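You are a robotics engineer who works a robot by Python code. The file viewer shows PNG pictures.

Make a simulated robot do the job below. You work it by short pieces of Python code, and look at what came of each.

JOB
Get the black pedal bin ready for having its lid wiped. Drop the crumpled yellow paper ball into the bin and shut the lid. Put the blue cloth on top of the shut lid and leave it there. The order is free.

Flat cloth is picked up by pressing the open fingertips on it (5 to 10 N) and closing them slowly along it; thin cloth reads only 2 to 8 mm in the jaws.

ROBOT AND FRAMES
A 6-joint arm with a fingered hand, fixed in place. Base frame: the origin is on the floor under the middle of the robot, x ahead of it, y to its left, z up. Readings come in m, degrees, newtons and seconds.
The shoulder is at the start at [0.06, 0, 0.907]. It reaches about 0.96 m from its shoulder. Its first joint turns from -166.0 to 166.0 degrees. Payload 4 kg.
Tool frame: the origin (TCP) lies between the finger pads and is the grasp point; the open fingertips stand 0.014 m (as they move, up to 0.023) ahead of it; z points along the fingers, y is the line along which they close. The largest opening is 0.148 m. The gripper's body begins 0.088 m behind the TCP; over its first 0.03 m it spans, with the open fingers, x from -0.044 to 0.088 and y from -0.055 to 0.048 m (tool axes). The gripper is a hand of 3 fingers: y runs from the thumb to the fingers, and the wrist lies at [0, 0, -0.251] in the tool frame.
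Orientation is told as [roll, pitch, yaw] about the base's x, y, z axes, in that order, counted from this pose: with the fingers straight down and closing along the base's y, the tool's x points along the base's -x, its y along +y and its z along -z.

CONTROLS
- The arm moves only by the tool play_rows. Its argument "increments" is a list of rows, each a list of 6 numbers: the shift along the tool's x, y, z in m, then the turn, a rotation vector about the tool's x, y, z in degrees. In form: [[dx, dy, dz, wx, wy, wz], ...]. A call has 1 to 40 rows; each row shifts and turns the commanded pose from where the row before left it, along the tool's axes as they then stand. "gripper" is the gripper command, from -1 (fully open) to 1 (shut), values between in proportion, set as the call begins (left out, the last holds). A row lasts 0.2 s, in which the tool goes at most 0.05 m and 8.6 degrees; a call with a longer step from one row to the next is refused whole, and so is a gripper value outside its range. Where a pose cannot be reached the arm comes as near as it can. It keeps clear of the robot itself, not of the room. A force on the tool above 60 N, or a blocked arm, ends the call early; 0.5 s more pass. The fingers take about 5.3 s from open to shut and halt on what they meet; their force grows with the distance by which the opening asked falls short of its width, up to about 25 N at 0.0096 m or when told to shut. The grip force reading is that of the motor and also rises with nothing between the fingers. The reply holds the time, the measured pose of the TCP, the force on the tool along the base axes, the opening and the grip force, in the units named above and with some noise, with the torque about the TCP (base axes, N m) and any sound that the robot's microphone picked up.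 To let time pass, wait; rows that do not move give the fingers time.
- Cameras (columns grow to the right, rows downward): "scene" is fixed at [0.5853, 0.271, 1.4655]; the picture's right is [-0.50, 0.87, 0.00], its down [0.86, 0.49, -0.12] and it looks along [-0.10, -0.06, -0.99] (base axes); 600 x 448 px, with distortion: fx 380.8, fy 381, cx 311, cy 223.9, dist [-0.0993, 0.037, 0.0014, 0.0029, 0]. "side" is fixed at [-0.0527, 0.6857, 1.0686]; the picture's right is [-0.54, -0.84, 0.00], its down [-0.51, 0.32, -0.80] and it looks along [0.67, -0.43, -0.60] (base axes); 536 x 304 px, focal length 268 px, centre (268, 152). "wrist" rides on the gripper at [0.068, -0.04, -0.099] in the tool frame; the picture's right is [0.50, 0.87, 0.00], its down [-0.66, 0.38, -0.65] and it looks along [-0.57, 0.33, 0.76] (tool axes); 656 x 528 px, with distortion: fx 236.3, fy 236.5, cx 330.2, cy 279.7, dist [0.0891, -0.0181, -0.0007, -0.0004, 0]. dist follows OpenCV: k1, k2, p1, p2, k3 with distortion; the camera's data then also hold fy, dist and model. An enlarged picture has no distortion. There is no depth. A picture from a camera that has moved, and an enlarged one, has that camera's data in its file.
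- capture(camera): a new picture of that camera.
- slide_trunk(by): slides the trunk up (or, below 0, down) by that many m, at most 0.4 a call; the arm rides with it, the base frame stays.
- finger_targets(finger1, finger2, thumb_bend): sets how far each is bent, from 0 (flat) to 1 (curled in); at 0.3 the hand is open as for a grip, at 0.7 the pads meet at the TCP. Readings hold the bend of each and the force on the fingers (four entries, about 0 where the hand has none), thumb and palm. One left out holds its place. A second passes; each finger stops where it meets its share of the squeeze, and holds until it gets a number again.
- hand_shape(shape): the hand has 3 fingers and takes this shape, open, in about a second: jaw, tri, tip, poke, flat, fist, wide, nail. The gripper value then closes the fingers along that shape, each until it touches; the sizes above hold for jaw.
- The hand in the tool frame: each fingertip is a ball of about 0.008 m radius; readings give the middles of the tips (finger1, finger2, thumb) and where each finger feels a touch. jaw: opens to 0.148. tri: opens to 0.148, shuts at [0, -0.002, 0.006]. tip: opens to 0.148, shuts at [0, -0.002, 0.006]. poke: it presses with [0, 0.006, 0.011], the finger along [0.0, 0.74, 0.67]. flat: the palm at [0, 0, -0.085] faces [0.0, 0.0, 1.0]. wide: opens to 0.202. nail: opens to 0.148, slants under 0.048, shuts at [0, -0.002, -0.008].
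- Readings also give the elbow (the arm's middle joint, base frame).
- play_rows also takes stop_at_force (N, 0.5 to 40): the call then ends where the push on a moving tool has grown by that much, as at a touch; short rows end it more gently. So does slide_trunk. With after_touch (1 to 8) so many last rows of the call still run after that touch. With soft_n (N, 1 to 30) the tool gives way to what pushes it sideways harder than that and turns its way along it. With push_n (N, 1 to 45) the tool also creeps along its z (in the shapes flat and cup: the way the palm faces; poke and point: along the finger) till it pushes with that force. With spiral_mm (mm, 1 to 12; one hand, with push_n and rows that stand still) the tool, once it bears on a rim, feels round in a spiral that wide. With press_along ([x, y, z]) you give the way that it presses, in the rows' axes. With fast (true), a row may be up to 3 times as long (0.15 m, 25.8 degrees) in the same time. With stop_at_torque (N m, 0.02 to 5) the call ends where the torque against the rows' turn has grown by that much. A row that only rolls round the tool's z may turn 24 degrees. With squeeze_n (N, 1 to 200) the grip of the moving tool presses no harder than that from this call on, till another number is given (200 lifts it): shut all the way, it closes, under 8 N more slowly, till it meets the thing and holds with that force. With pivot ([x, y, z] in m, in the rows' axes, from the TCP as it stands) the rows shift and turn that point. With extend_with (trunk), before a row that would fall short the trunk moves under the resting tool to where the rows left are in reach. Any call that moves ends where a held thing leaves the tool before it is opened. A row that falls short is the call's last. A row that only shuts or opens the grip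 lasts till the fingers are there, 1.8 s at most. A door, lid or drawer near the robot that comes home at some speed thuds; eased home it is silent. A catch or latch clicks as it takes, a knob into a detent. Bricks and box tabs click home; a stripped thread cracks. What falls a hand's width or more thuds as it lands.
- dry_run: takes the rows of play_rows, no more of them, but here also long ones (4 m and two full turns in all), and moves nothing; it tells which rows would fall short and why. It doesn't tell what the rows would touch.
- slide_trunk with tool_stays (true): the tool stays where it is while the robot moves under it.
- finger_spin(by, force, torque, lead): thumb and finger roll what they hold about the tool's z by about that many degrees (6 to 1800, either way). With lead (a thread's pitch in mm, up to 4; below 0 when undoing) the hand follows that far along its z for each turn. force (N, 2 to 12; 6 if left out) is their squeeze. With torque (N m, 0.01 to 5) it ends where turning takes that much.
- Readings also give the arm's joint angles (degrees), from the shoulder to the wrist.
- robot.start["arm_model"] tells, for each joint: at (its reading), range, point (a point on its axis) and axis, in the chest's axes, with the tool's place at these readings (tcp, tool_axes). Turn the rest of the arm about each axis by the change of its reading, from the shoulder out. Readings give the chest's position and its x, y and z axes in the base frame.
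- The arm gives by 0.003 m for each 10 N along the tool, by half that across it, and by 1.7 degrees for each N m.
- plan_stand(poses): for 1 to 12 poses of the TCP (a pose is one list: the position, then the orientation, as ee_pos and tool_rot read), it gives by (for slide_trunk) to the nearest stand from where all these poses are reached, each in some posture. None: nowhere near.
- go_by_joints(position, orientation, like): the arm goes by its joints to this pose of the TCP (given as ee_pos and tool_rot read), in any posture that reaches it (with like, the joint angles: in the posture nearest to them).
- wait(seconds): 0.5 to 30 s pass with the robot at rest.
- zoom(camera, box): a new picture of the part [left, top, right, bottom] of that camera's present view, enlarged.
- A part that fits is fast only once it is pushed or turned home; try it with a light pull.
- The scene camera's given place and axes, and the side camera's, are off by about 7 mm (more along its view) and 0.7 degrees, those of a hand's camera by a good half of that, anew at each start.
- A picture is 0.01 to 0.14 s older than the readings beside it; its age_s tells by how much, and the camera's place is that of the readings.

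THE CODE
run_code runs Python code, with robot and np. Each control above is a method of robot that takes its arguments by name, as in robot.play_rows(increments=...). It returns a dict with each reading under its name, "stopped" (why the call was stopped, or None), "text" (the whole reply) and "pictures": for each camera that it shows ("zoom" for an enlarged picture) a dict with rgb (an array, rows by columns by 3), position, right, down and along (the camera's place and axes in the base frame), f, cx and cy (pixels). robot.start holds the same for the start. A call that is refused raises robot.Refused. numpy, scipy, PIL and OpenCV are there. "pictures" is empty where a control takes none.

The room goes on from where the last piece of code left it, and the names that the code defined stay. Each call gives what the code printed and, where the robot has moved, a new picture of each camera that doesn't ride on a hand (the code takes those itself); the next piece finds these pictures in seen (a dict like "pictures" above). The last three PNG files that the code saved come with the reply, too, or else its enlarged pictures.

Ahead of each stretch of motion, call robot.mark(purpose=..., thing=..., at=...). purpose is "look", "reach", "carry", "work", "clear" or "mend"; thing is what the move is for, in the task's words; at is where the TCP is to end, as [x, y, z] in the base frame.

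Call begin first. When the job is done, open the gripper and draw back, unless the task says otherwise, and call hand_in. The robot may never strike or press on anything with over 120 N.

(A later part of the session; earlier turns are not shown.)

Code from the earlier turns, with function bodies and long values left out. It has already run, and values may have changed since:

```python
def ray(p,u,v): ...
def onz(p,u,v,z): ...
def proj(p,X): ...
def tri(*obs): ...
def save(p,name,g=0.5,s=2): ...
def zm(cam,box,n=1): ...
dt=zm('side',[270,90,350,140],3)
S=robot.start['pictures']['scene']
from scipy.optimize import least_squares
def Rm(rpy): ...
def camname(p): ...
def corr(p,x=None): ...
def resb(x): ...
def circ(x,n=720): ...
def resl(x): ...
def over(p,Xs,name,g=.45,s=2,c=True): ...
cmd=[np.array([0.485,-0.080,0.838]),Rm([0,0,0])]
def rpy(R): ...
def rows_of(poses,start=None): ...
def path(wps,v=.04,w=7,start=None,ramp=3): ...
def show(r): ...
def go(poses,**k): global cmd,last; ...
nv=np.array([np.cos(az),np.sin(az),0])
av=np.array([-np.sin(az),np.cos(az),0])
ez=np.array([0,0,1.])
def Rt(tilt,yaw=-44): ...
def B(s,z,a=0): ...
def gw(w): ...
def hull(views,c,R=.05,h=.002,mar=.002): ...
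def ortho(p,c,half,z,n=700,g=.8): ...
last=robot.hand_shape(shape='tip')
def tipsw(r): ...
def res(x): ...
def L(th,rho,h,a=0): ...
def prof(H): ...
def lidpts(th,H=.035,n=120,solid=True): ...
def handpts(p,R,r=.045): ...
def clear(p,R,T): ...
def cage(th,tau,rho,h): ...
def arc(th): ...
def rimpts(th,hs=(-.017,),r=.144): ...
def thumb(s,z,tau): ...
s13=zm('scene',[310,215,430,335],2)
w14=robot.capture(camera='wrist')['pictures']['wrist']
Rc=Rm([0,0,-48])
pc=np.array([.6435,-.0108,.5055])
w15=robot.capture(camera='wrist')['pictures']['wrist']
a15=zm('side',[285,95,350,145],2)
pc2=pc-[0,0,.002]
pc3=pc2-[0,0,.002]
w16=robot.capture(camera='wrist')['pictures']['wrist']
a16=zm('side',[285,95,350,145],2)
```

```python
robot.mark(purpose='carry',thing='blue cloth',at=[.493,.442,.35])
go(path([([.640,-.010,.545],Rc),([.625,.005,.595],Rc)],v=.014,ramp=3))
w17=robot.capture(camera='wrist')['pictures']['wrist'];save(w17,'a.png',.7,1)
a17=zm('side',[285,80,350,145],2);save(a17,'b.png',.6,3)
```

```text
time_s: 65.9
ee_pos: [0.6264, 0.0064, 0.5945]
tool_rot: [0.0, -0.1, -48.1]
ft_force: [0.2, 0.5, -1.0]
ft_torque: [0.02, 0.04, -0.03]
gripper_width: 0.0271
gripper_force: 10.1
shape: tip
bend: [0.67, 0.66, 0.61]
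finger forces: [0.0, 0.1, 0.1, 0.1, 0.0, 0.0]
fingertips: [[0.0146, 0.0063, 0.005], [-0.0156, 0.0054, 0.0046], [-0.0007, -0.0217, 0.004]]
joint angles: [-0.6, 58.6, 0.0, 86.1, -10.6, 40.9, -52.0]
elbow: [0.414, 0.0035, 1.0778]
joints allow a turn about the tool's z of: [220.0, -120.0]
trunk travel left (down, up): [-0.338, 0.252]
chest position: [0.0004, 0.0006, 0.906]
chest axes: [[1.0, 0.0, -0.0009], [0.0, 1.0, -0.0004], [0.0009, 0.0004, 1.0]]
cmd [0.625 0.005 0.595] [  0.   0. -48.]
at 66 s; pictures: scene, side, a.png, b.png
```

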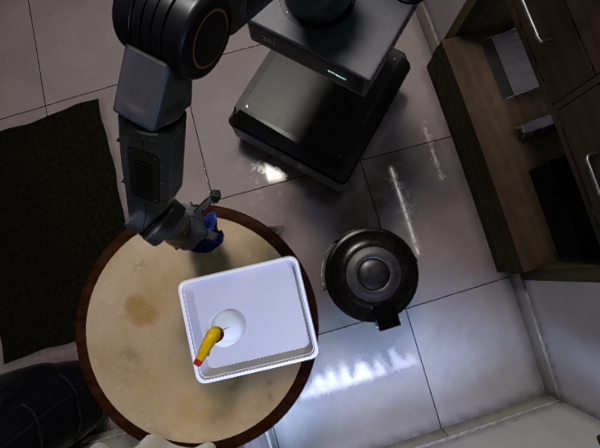

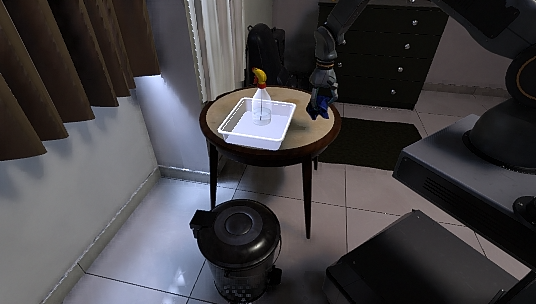

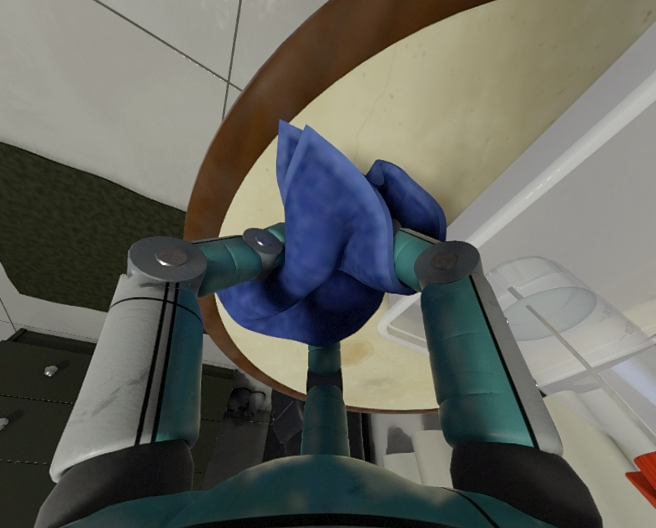

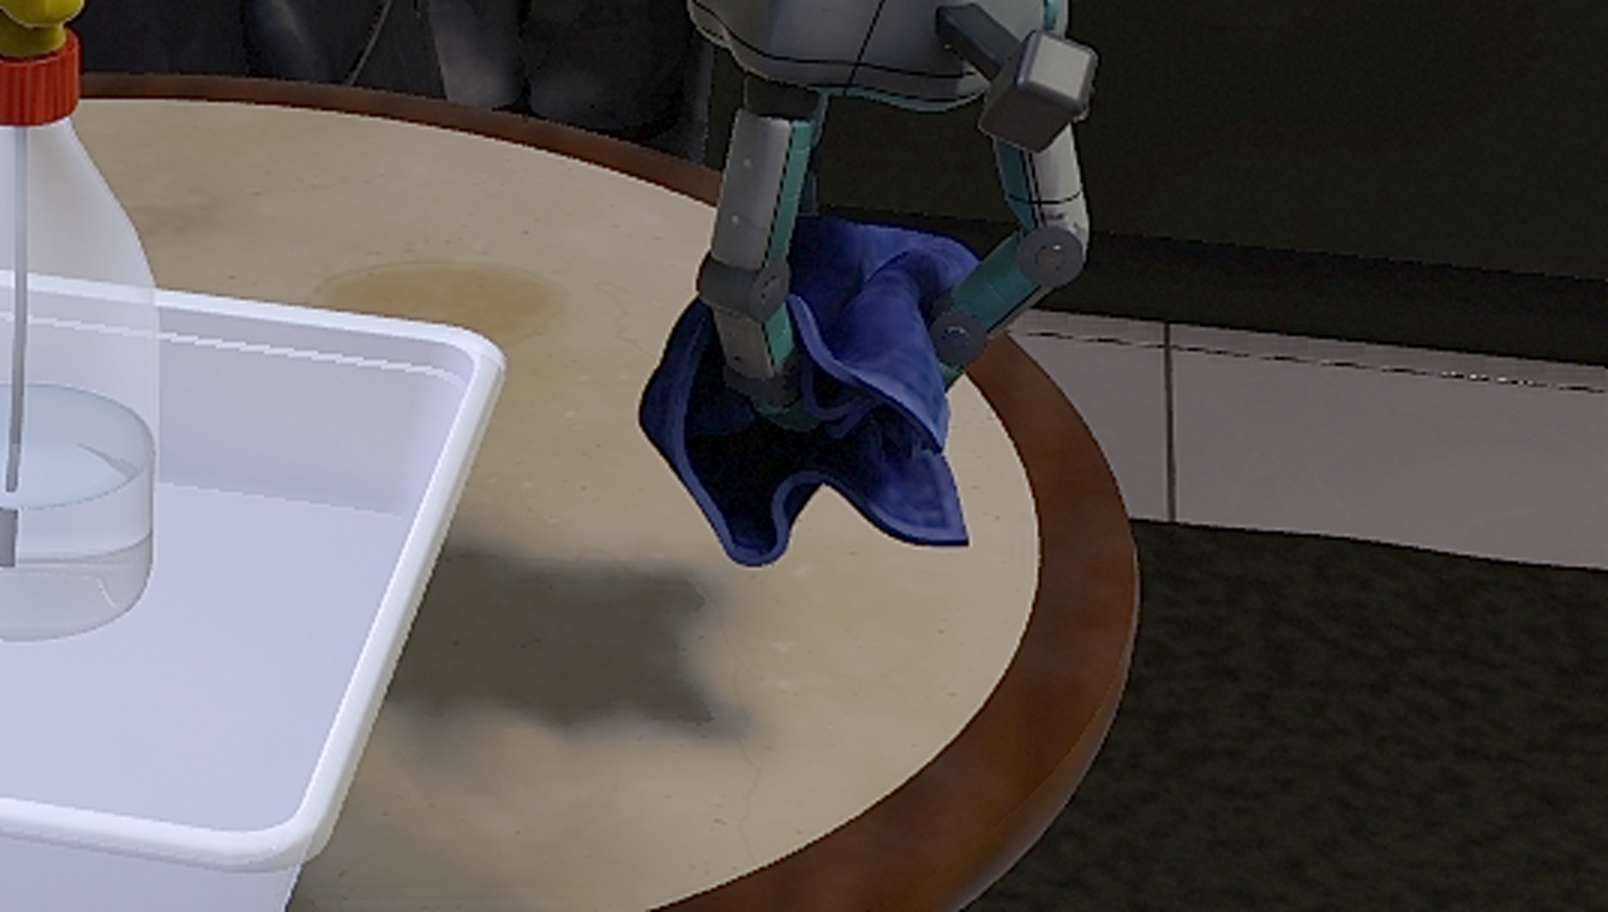

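```python
pl=np.array([.489,.438,.349])
ps=path([([.53,.13,.625],Rc),([.472,.32,.585],Rm([0,0,-46])),([.487,.425,.48],Rt(0)),([.489,.438,.41],Rt(0))],v=.032,ramp=4)
ps2=path([(pl,Rt(0))],v=.005,ramp=1,start=ps[-1])
d=robot.dry_run(increments=rows_of(ps+ps2));print(len(ps),d['text'])
if d['text'].startswith('every'):
    robot.mark(purpose='carry',thing='blue cloth',at=list(map(float,pl)))
    go(ps)
w18=robot.capture(camera='wrist')['pictures']['wrist'];save(w18,'a.png',.6,1)
d18=zm('side',[180,160,300,280],2);save(d18,'b.png',.45,3)
```

```text
23 every row is in reach
fingertips at the last pose, as now bent (base frame): [[0.484, 0.453, 0.343], [0.505, 0.433, 0.343], [0.474, 0.423, 0.344]]
time_s: 71.1
ee_pos: [0.4892, 0.4391, 0.4088]
tool_rot: [-0.2, 0.2, -43.8]
ft_force: [-0.6, 0.6, 0.3]
ft_torque: [-0.01, -0.01, 0.01]
gripper_width: 0.0273
gripper_force: 10.5
shape: tip
bend: [0.67, 0.66, 0.61]
finger forces: [0.0, 0.0, 0.0, 0.0, 0.1, 0.0]
fingertips: [[0.0146, 0.0063, 0.005], [-0.0156, 0.0054, 0.0046], [-0.0001, -0.0211, 0.0035]]
joint angles: [-45.6, 87.6, 0.0, 54.7, -11.2, 43.9, -12.1]
elbow: [0.3349, 0.2816, 0.8843]
joints allow a turn about the tool's z of: [180.0, -160.0]
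trunk travel left (down, up): [-0.338, 0.252]
chest position: [0.0014, 0.0017, 0.906]
chest axes: [[1.0, 0.0, -0.0006], [0.0, 1.0, -0.0014], [0.0006, 0.0014, 1.0]]
cmd [0.489 0.438 0.41 ] [  0.   0. -44.]
at 72 s; pictures: scene, side, a.png, b.png
```

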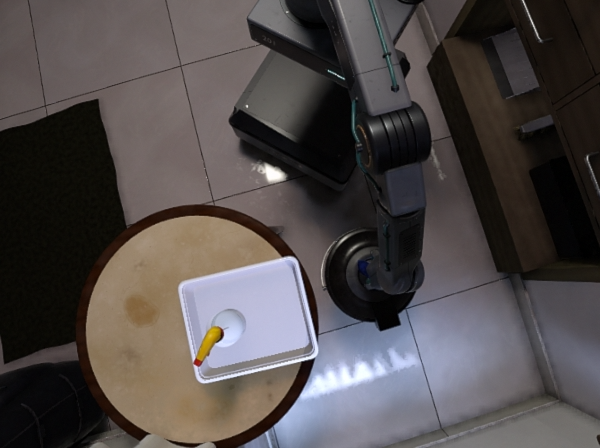

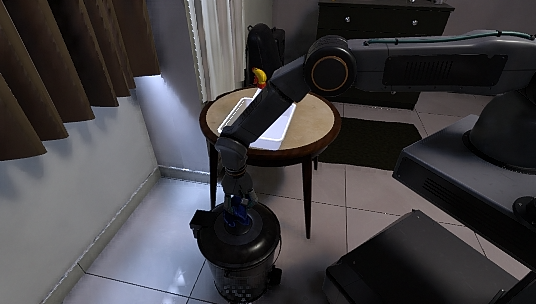

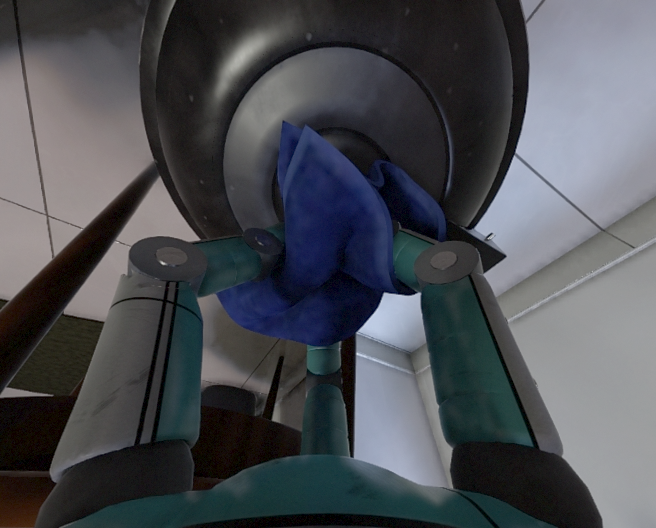

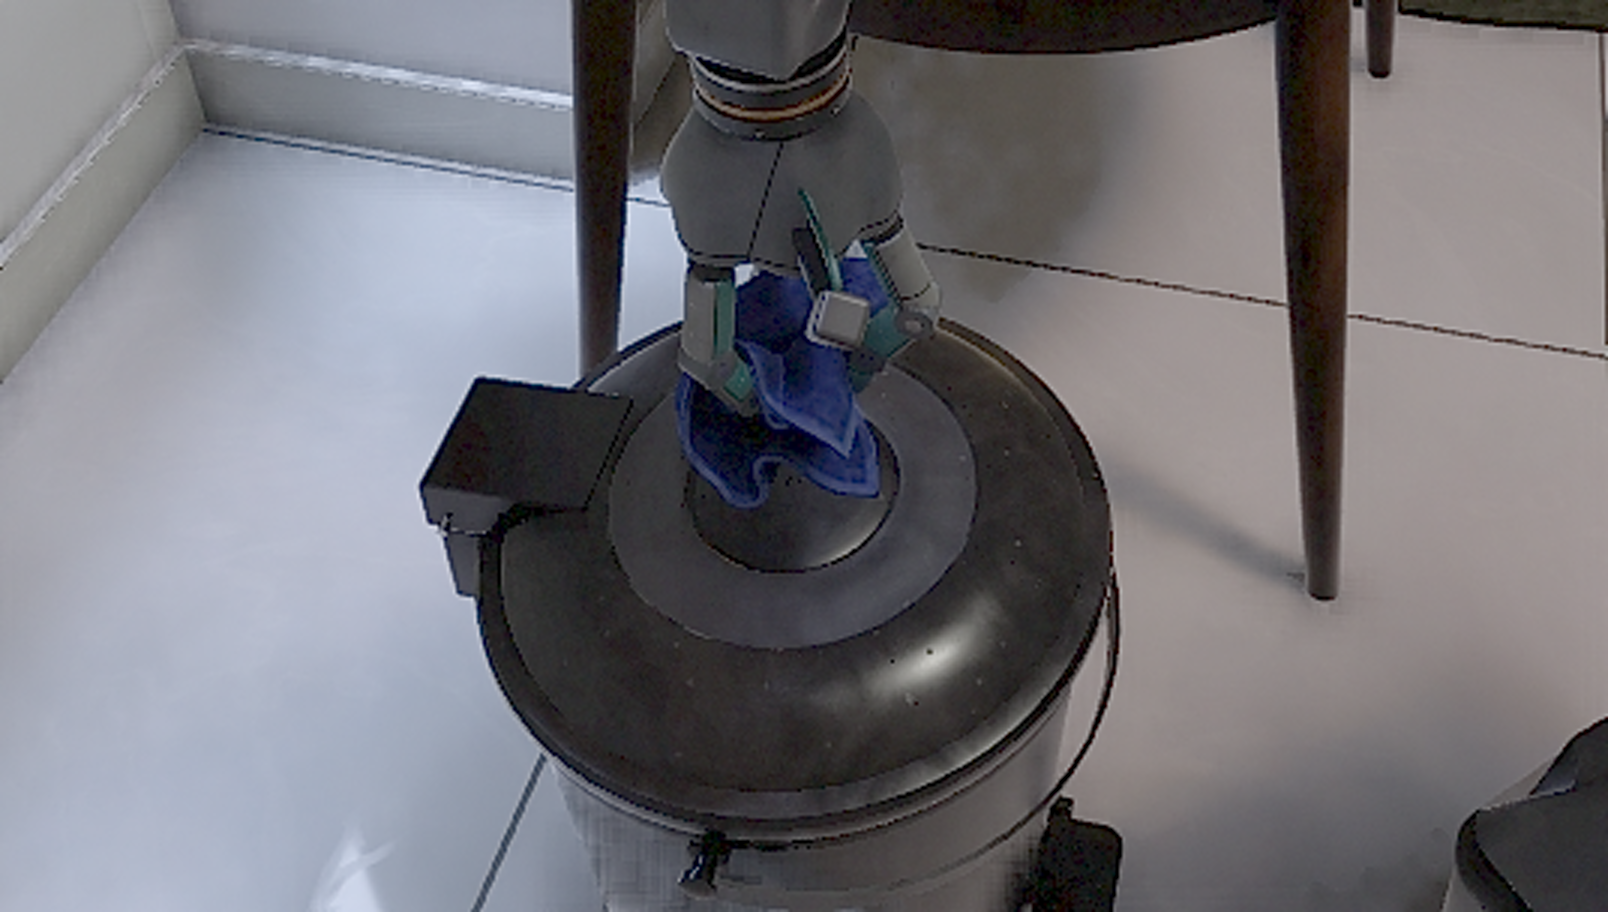

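```python
pl=np.array([.489,.438,.351])
robot.mark(purpose='carry',thing='blue cloth',at=list(map(float,pl)))
go(path([(pl,Rt(0))],v=.005,ramp=1),stop_at_force=3)
if last['ee_pos'][2]<.365:
    robot.mark(purpose='clear',thing='blue cloth',at=list(map(float,cmd[0])))
    go([tuple(cmd)]*20,gripper=-1)
w19=robot.capture(camera='wrist')['pictures']['wrist'];save(w19,'a.png',.6,2)
d19=zm('side',[190,180,290,270],2);save(d19,'b.png',.45,3)
```

```text
time_s: 74.8
ee_pos: [0.4887, 0.4394, 0.3509]
tool_rot: [-0.2, 0.2, -43.8]
ft_force: [0.4, -0.1, 0.9]
ft_torque: [-0.01, -0.03, -0.03]
gripper_width: 0.0273
gripper_force: 10.1
shape: tip
bend: [0.67, 0.66, 0.61]
finger forces: [0.0, 0.0, 0.0, 0.0, 0.1, 0.0]
fingertips: [[0.0146, 0.0063, 0.005], [-0.0156, 0.0054, 0.0046], [-0.0001, -0.0211, 0.0035]]
joint angles: [-45.6, 97.9, 0.0, 41.5, -12.2, 47.3, -13.1]
elbow: [0.3306, 0.2729, 0.8157]
joints allow a turn about the tool's z of: [180.0, -160.0]
trunk travel left (down, up): [-0.338, 0.252]
chest position: [0.0014, 0.0017, 0.906]
chest axes: [[1.0, 0.0, -0.0005], [0.0, 1.0, -0.0014], [0.0005, 0.0014, 1.0]]
cmd [0.489 0.438 0.351] [  0.   0. -44.]
time_s: 79.8
ee_pos: [0.4886, 0.4392, 0.3506]
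tool_rot: [-0.2, 0.2, -43.8]
ft_force: [-0.1, -0.1, -0.2]
mean force: [-0.02, 0.04, 0.04]
ft_torque: [0.02, 0.03, -0.02]
gripper_width: 0.1477
gripper_force: 0.0
shape: tip
bend: [0.3, 0.3, 0.3]
finger forces: [0.0, 0.0, 0.0, 0.0, 0.1, 0.0]
fingertips: [[0.0711, 0.0414, 0.0062], [-0.0708, 0.0403, 0.0057], [0.0001, -0.0818, 0.0061]]
joint angles: [-45.6, 97.9, 0.0, 41.5, -12.2, 47.3, -13.1]
elbow: [0.3306, 0.2729, 0.8157]
joints allow a turn about the tool's z of: [180.0, -160.0]
trunk travel left (down, up): [-0.338, 0.252]
chest position: [0.0014, 0.0017, 0.906]
chest axes: [[1.0, 0.0, -0.0005], [0.0, 1.0, -0.0014], [0.0005, 0.0014, 1.0]]
cmd [0.489 0.438 0.351] [  0.   0. -44.]
at 80 s; pictures: scene, side, a.png, b.png
```

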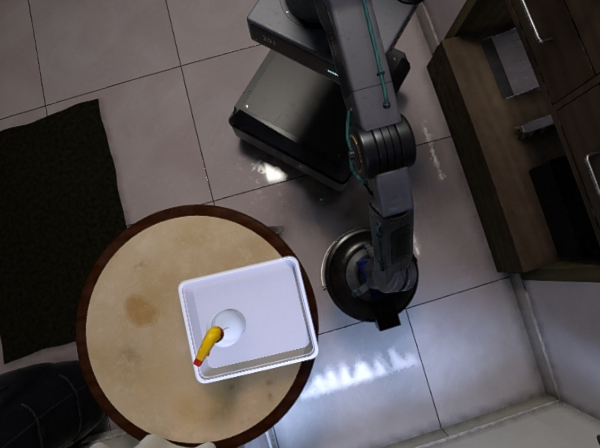

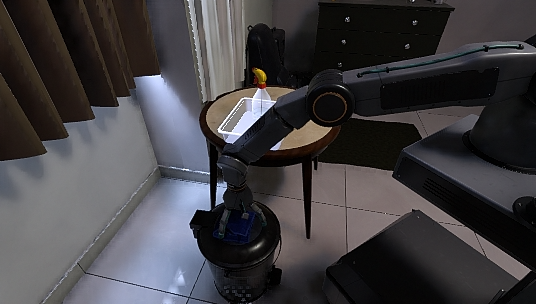

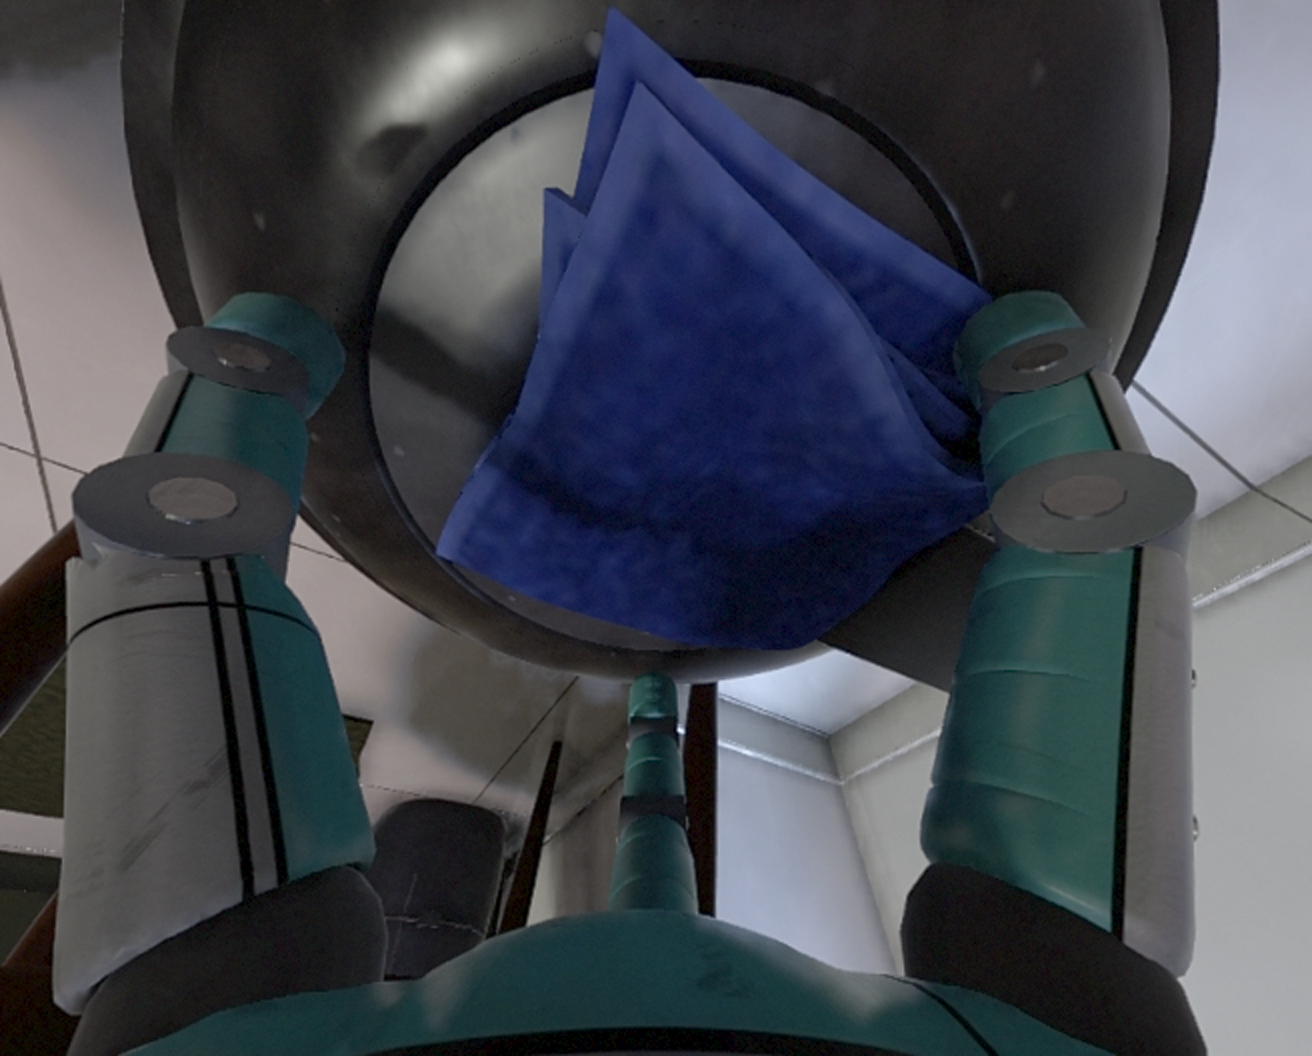

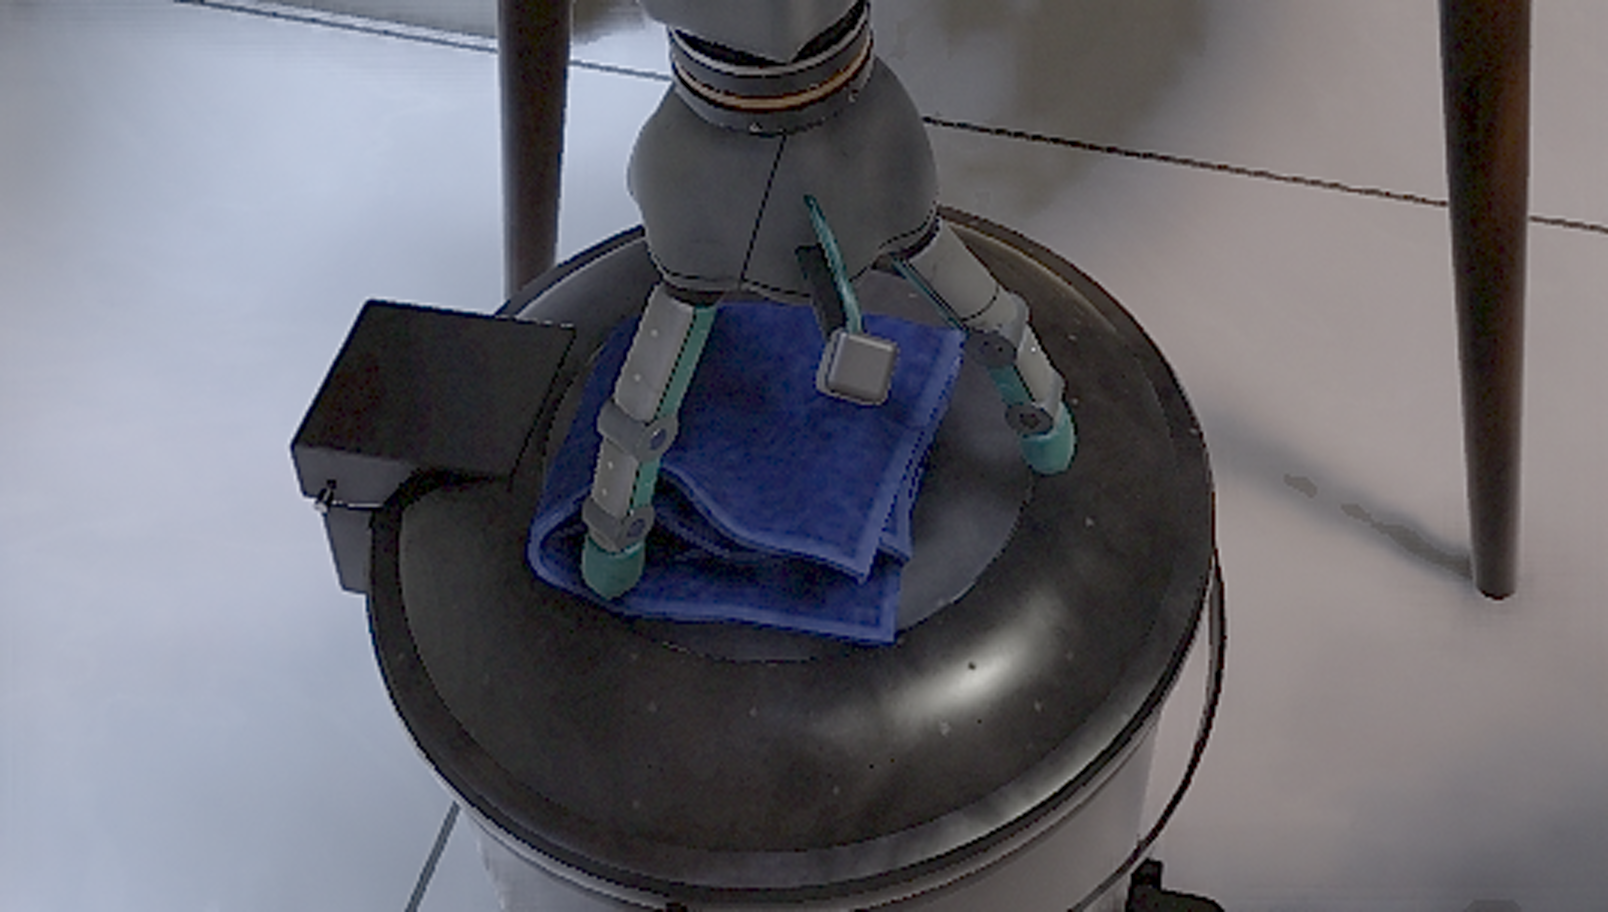

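```python
pe=B(-.07,.58,.02)
ps=path([([.487,.437,.44],Rt(0)),(pe,Rt(0))],v=.03,ramp=3)
d=robot.dry_run(increments=rows_of(ps));print(d['text'])
robot.mark(purpose='clear',thing='blue cloth',at=list(map(float,pe)))
go(ps)
w20=robot.capture(camera='wrist')['pictures']['wrist'];save(w20,'a.png',.6,2)
d20=zm('side',[180,180,320,304],2);save(d20,'b.png',.45,3)
s20=robot.capture(camera='scene')['pictures']['scene']
save(np.hstack([S['rgb'],s20['rgb']]),'c.png',.6,1.3)
```

```text
every row is in reach
fingertips at the last pose, as now bent (base frame): [[0.407, 0.485, 0.573], [0.509, 0.387, 0.573], [0.373, 0.347, 0.573]]
time_s: 82.7
ee_pos: [0.429, 0.4064, 0.5783]
tool_rot: [-0.1, 0.2, -43.7]
ft_force: [0.6, -0.2, -0.2]
ft_torque: [-0.01, -0.01, 0.03]
gripper_width: 0.1477
gripper_force: 0.0
shape: tip
bend: [0.3, 0.3, 0.3]
finger forces: [0.0, 0.0, 0.0, 0.0, 0.0, 0.0]
fingertips: [[0.0711, 0.0414, 0.0062], [-0.0708, 0.0403, 0.0057], [0.0001, -0.0818, 0.0061]]
joint angles: [-47.7, 58.7, 0.0, 89.9, -9.2, 36.5, -8.1]
elbow: [0.298, 0.2634, 1.0804]
joints allow a turn about the tool's z of: [180.0, -160.0]
trunk travel left (down, up): [-0.338, 0.252]
chest position: [0.0013, 0.0017, 0.906]
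chest axes: [[1.0, 0.0, -0.0004], [0.0, 1.0, -0.0014], [0.0004, 0.0014, 1.0]]
cmd [0.429  0.4055 0.58  ] [  0.   0. -44.]
at 83 s; pictures: scene, side, a.png, b.png, c.png
```

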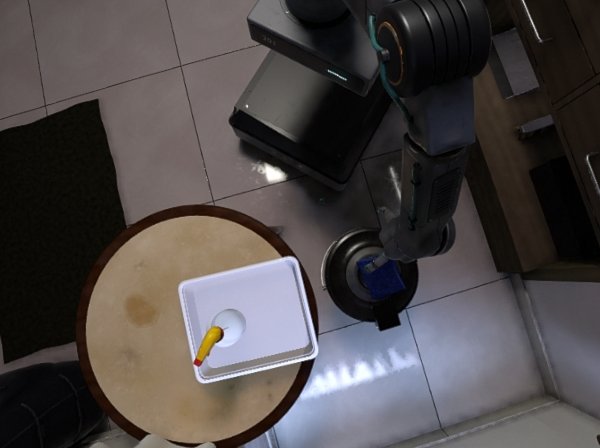

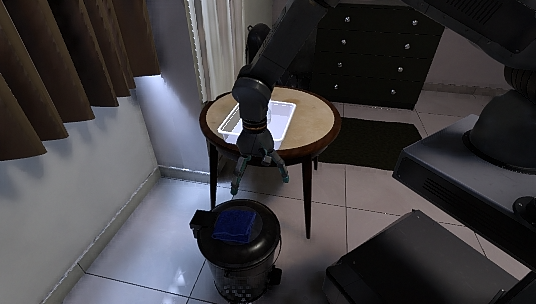

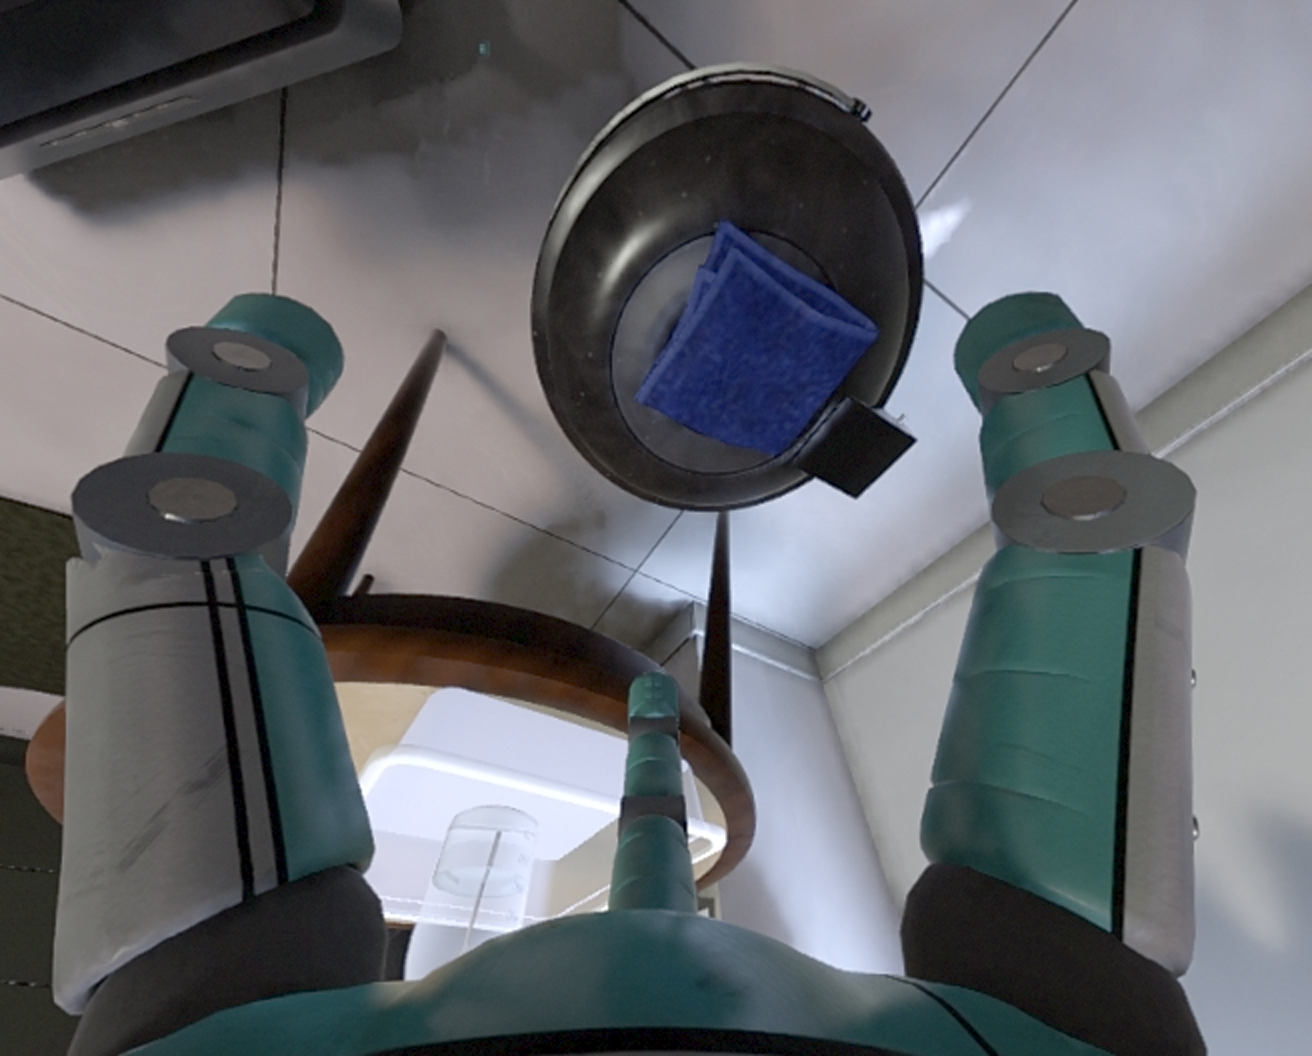

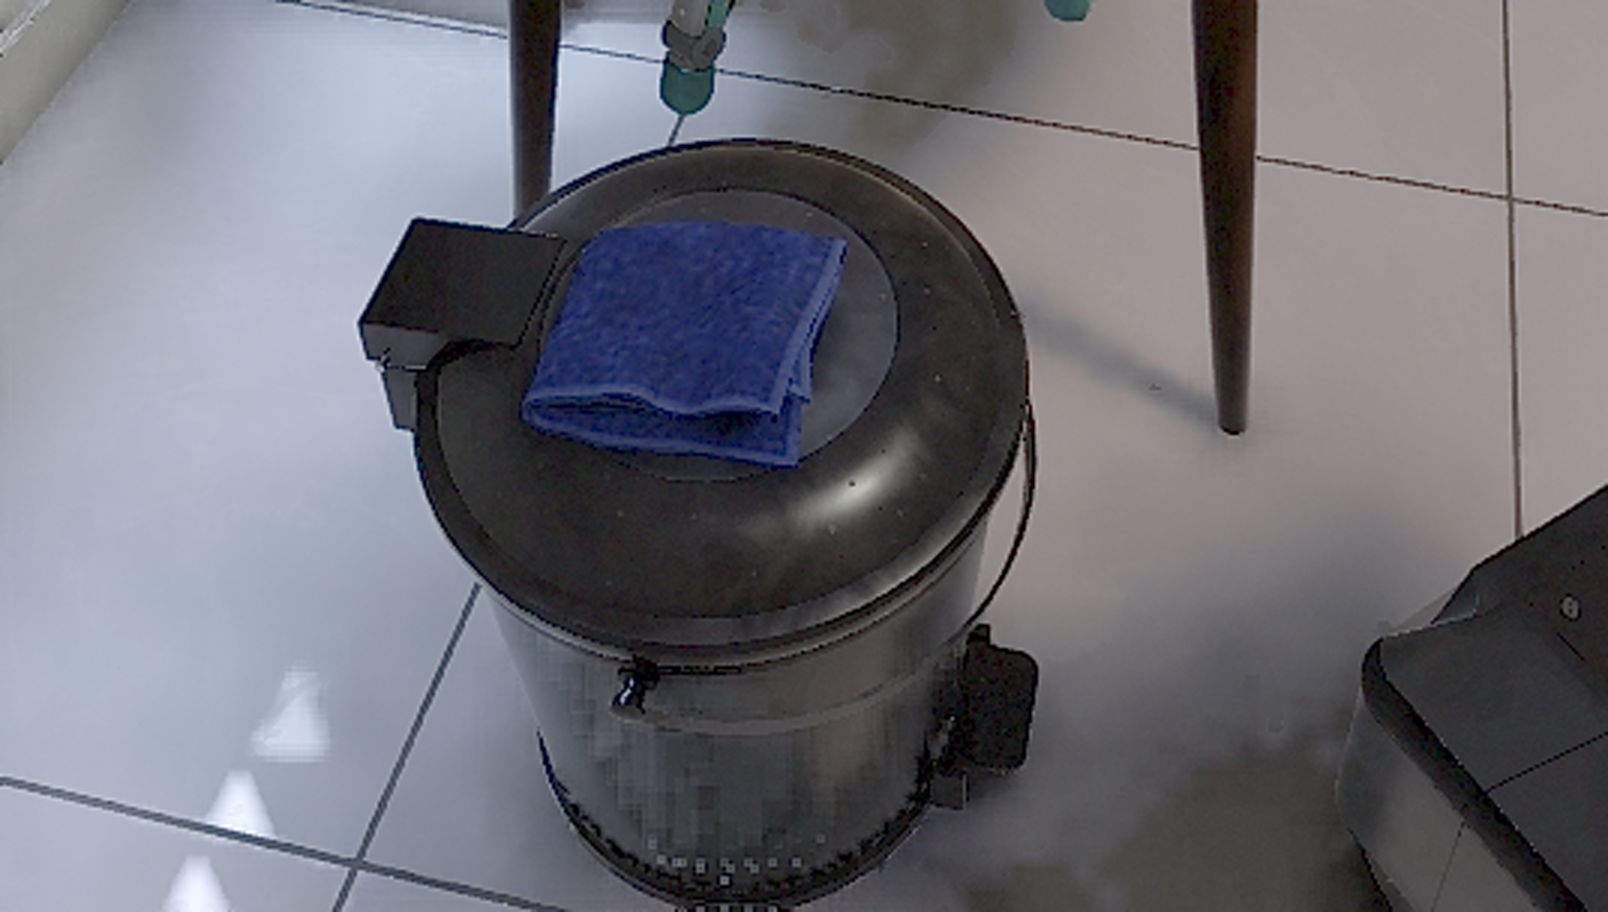

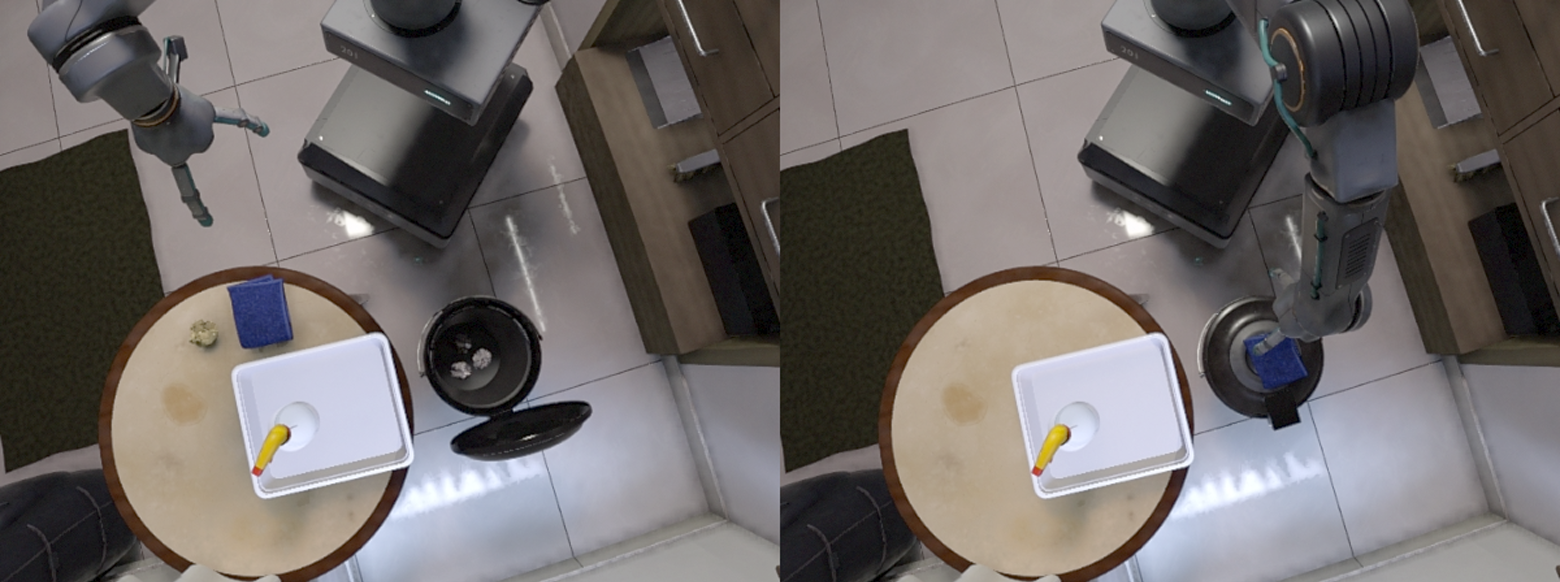

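```python
rS=np.array([(417,437),(622,229),(829,437),(622,646),(477,291),(768,291),(477,584)])/2
rD=np.array([(540,340),(730,188),(898,315),(712,482),(600,447),(850,420)])/3
rW=np.array([(369,360),(400,228),(500,112),(695,68),(830,103),(930,200),(410,520),(560,636)])/2
def resr(x):
    t=np.linspace(0,2*np.pi,6000);s_,a_=x[3]*np.cos(t),x[3]*np.sin(t)
    C=x[:3]+np.outer(s_,nv)+np.outer(a_,av)+np.outer(-s_*x[4]+a_*x[5],ez);r=[]
    for p,q in((s13,rS),(d20,rD),(w19,rW)):
        P=proj(corr(p),C);dist=np.linalg.norm(p['position']-x[:3])
        r+=[np.min(np.linalg.norm(P-u,axis=1))/p['f']*dist for u in q]
    return r
g=least_squares(resr,[.493,.442,.325,.08,0.01,0.01],diff_step=1e-3)
print(g.x,np.degrees(g.x[4:]),np.abs(g.fun).max())
```

```text
[ 0.492   0.4434  0.3233  0.0831 -0.0067  0.0055] [-0.3862  0.3134] 0.0023036066596050096
at 83 s; pictures: none, as the robot has not moved
```

Request:
hand_in()

```text
Handed in.
```

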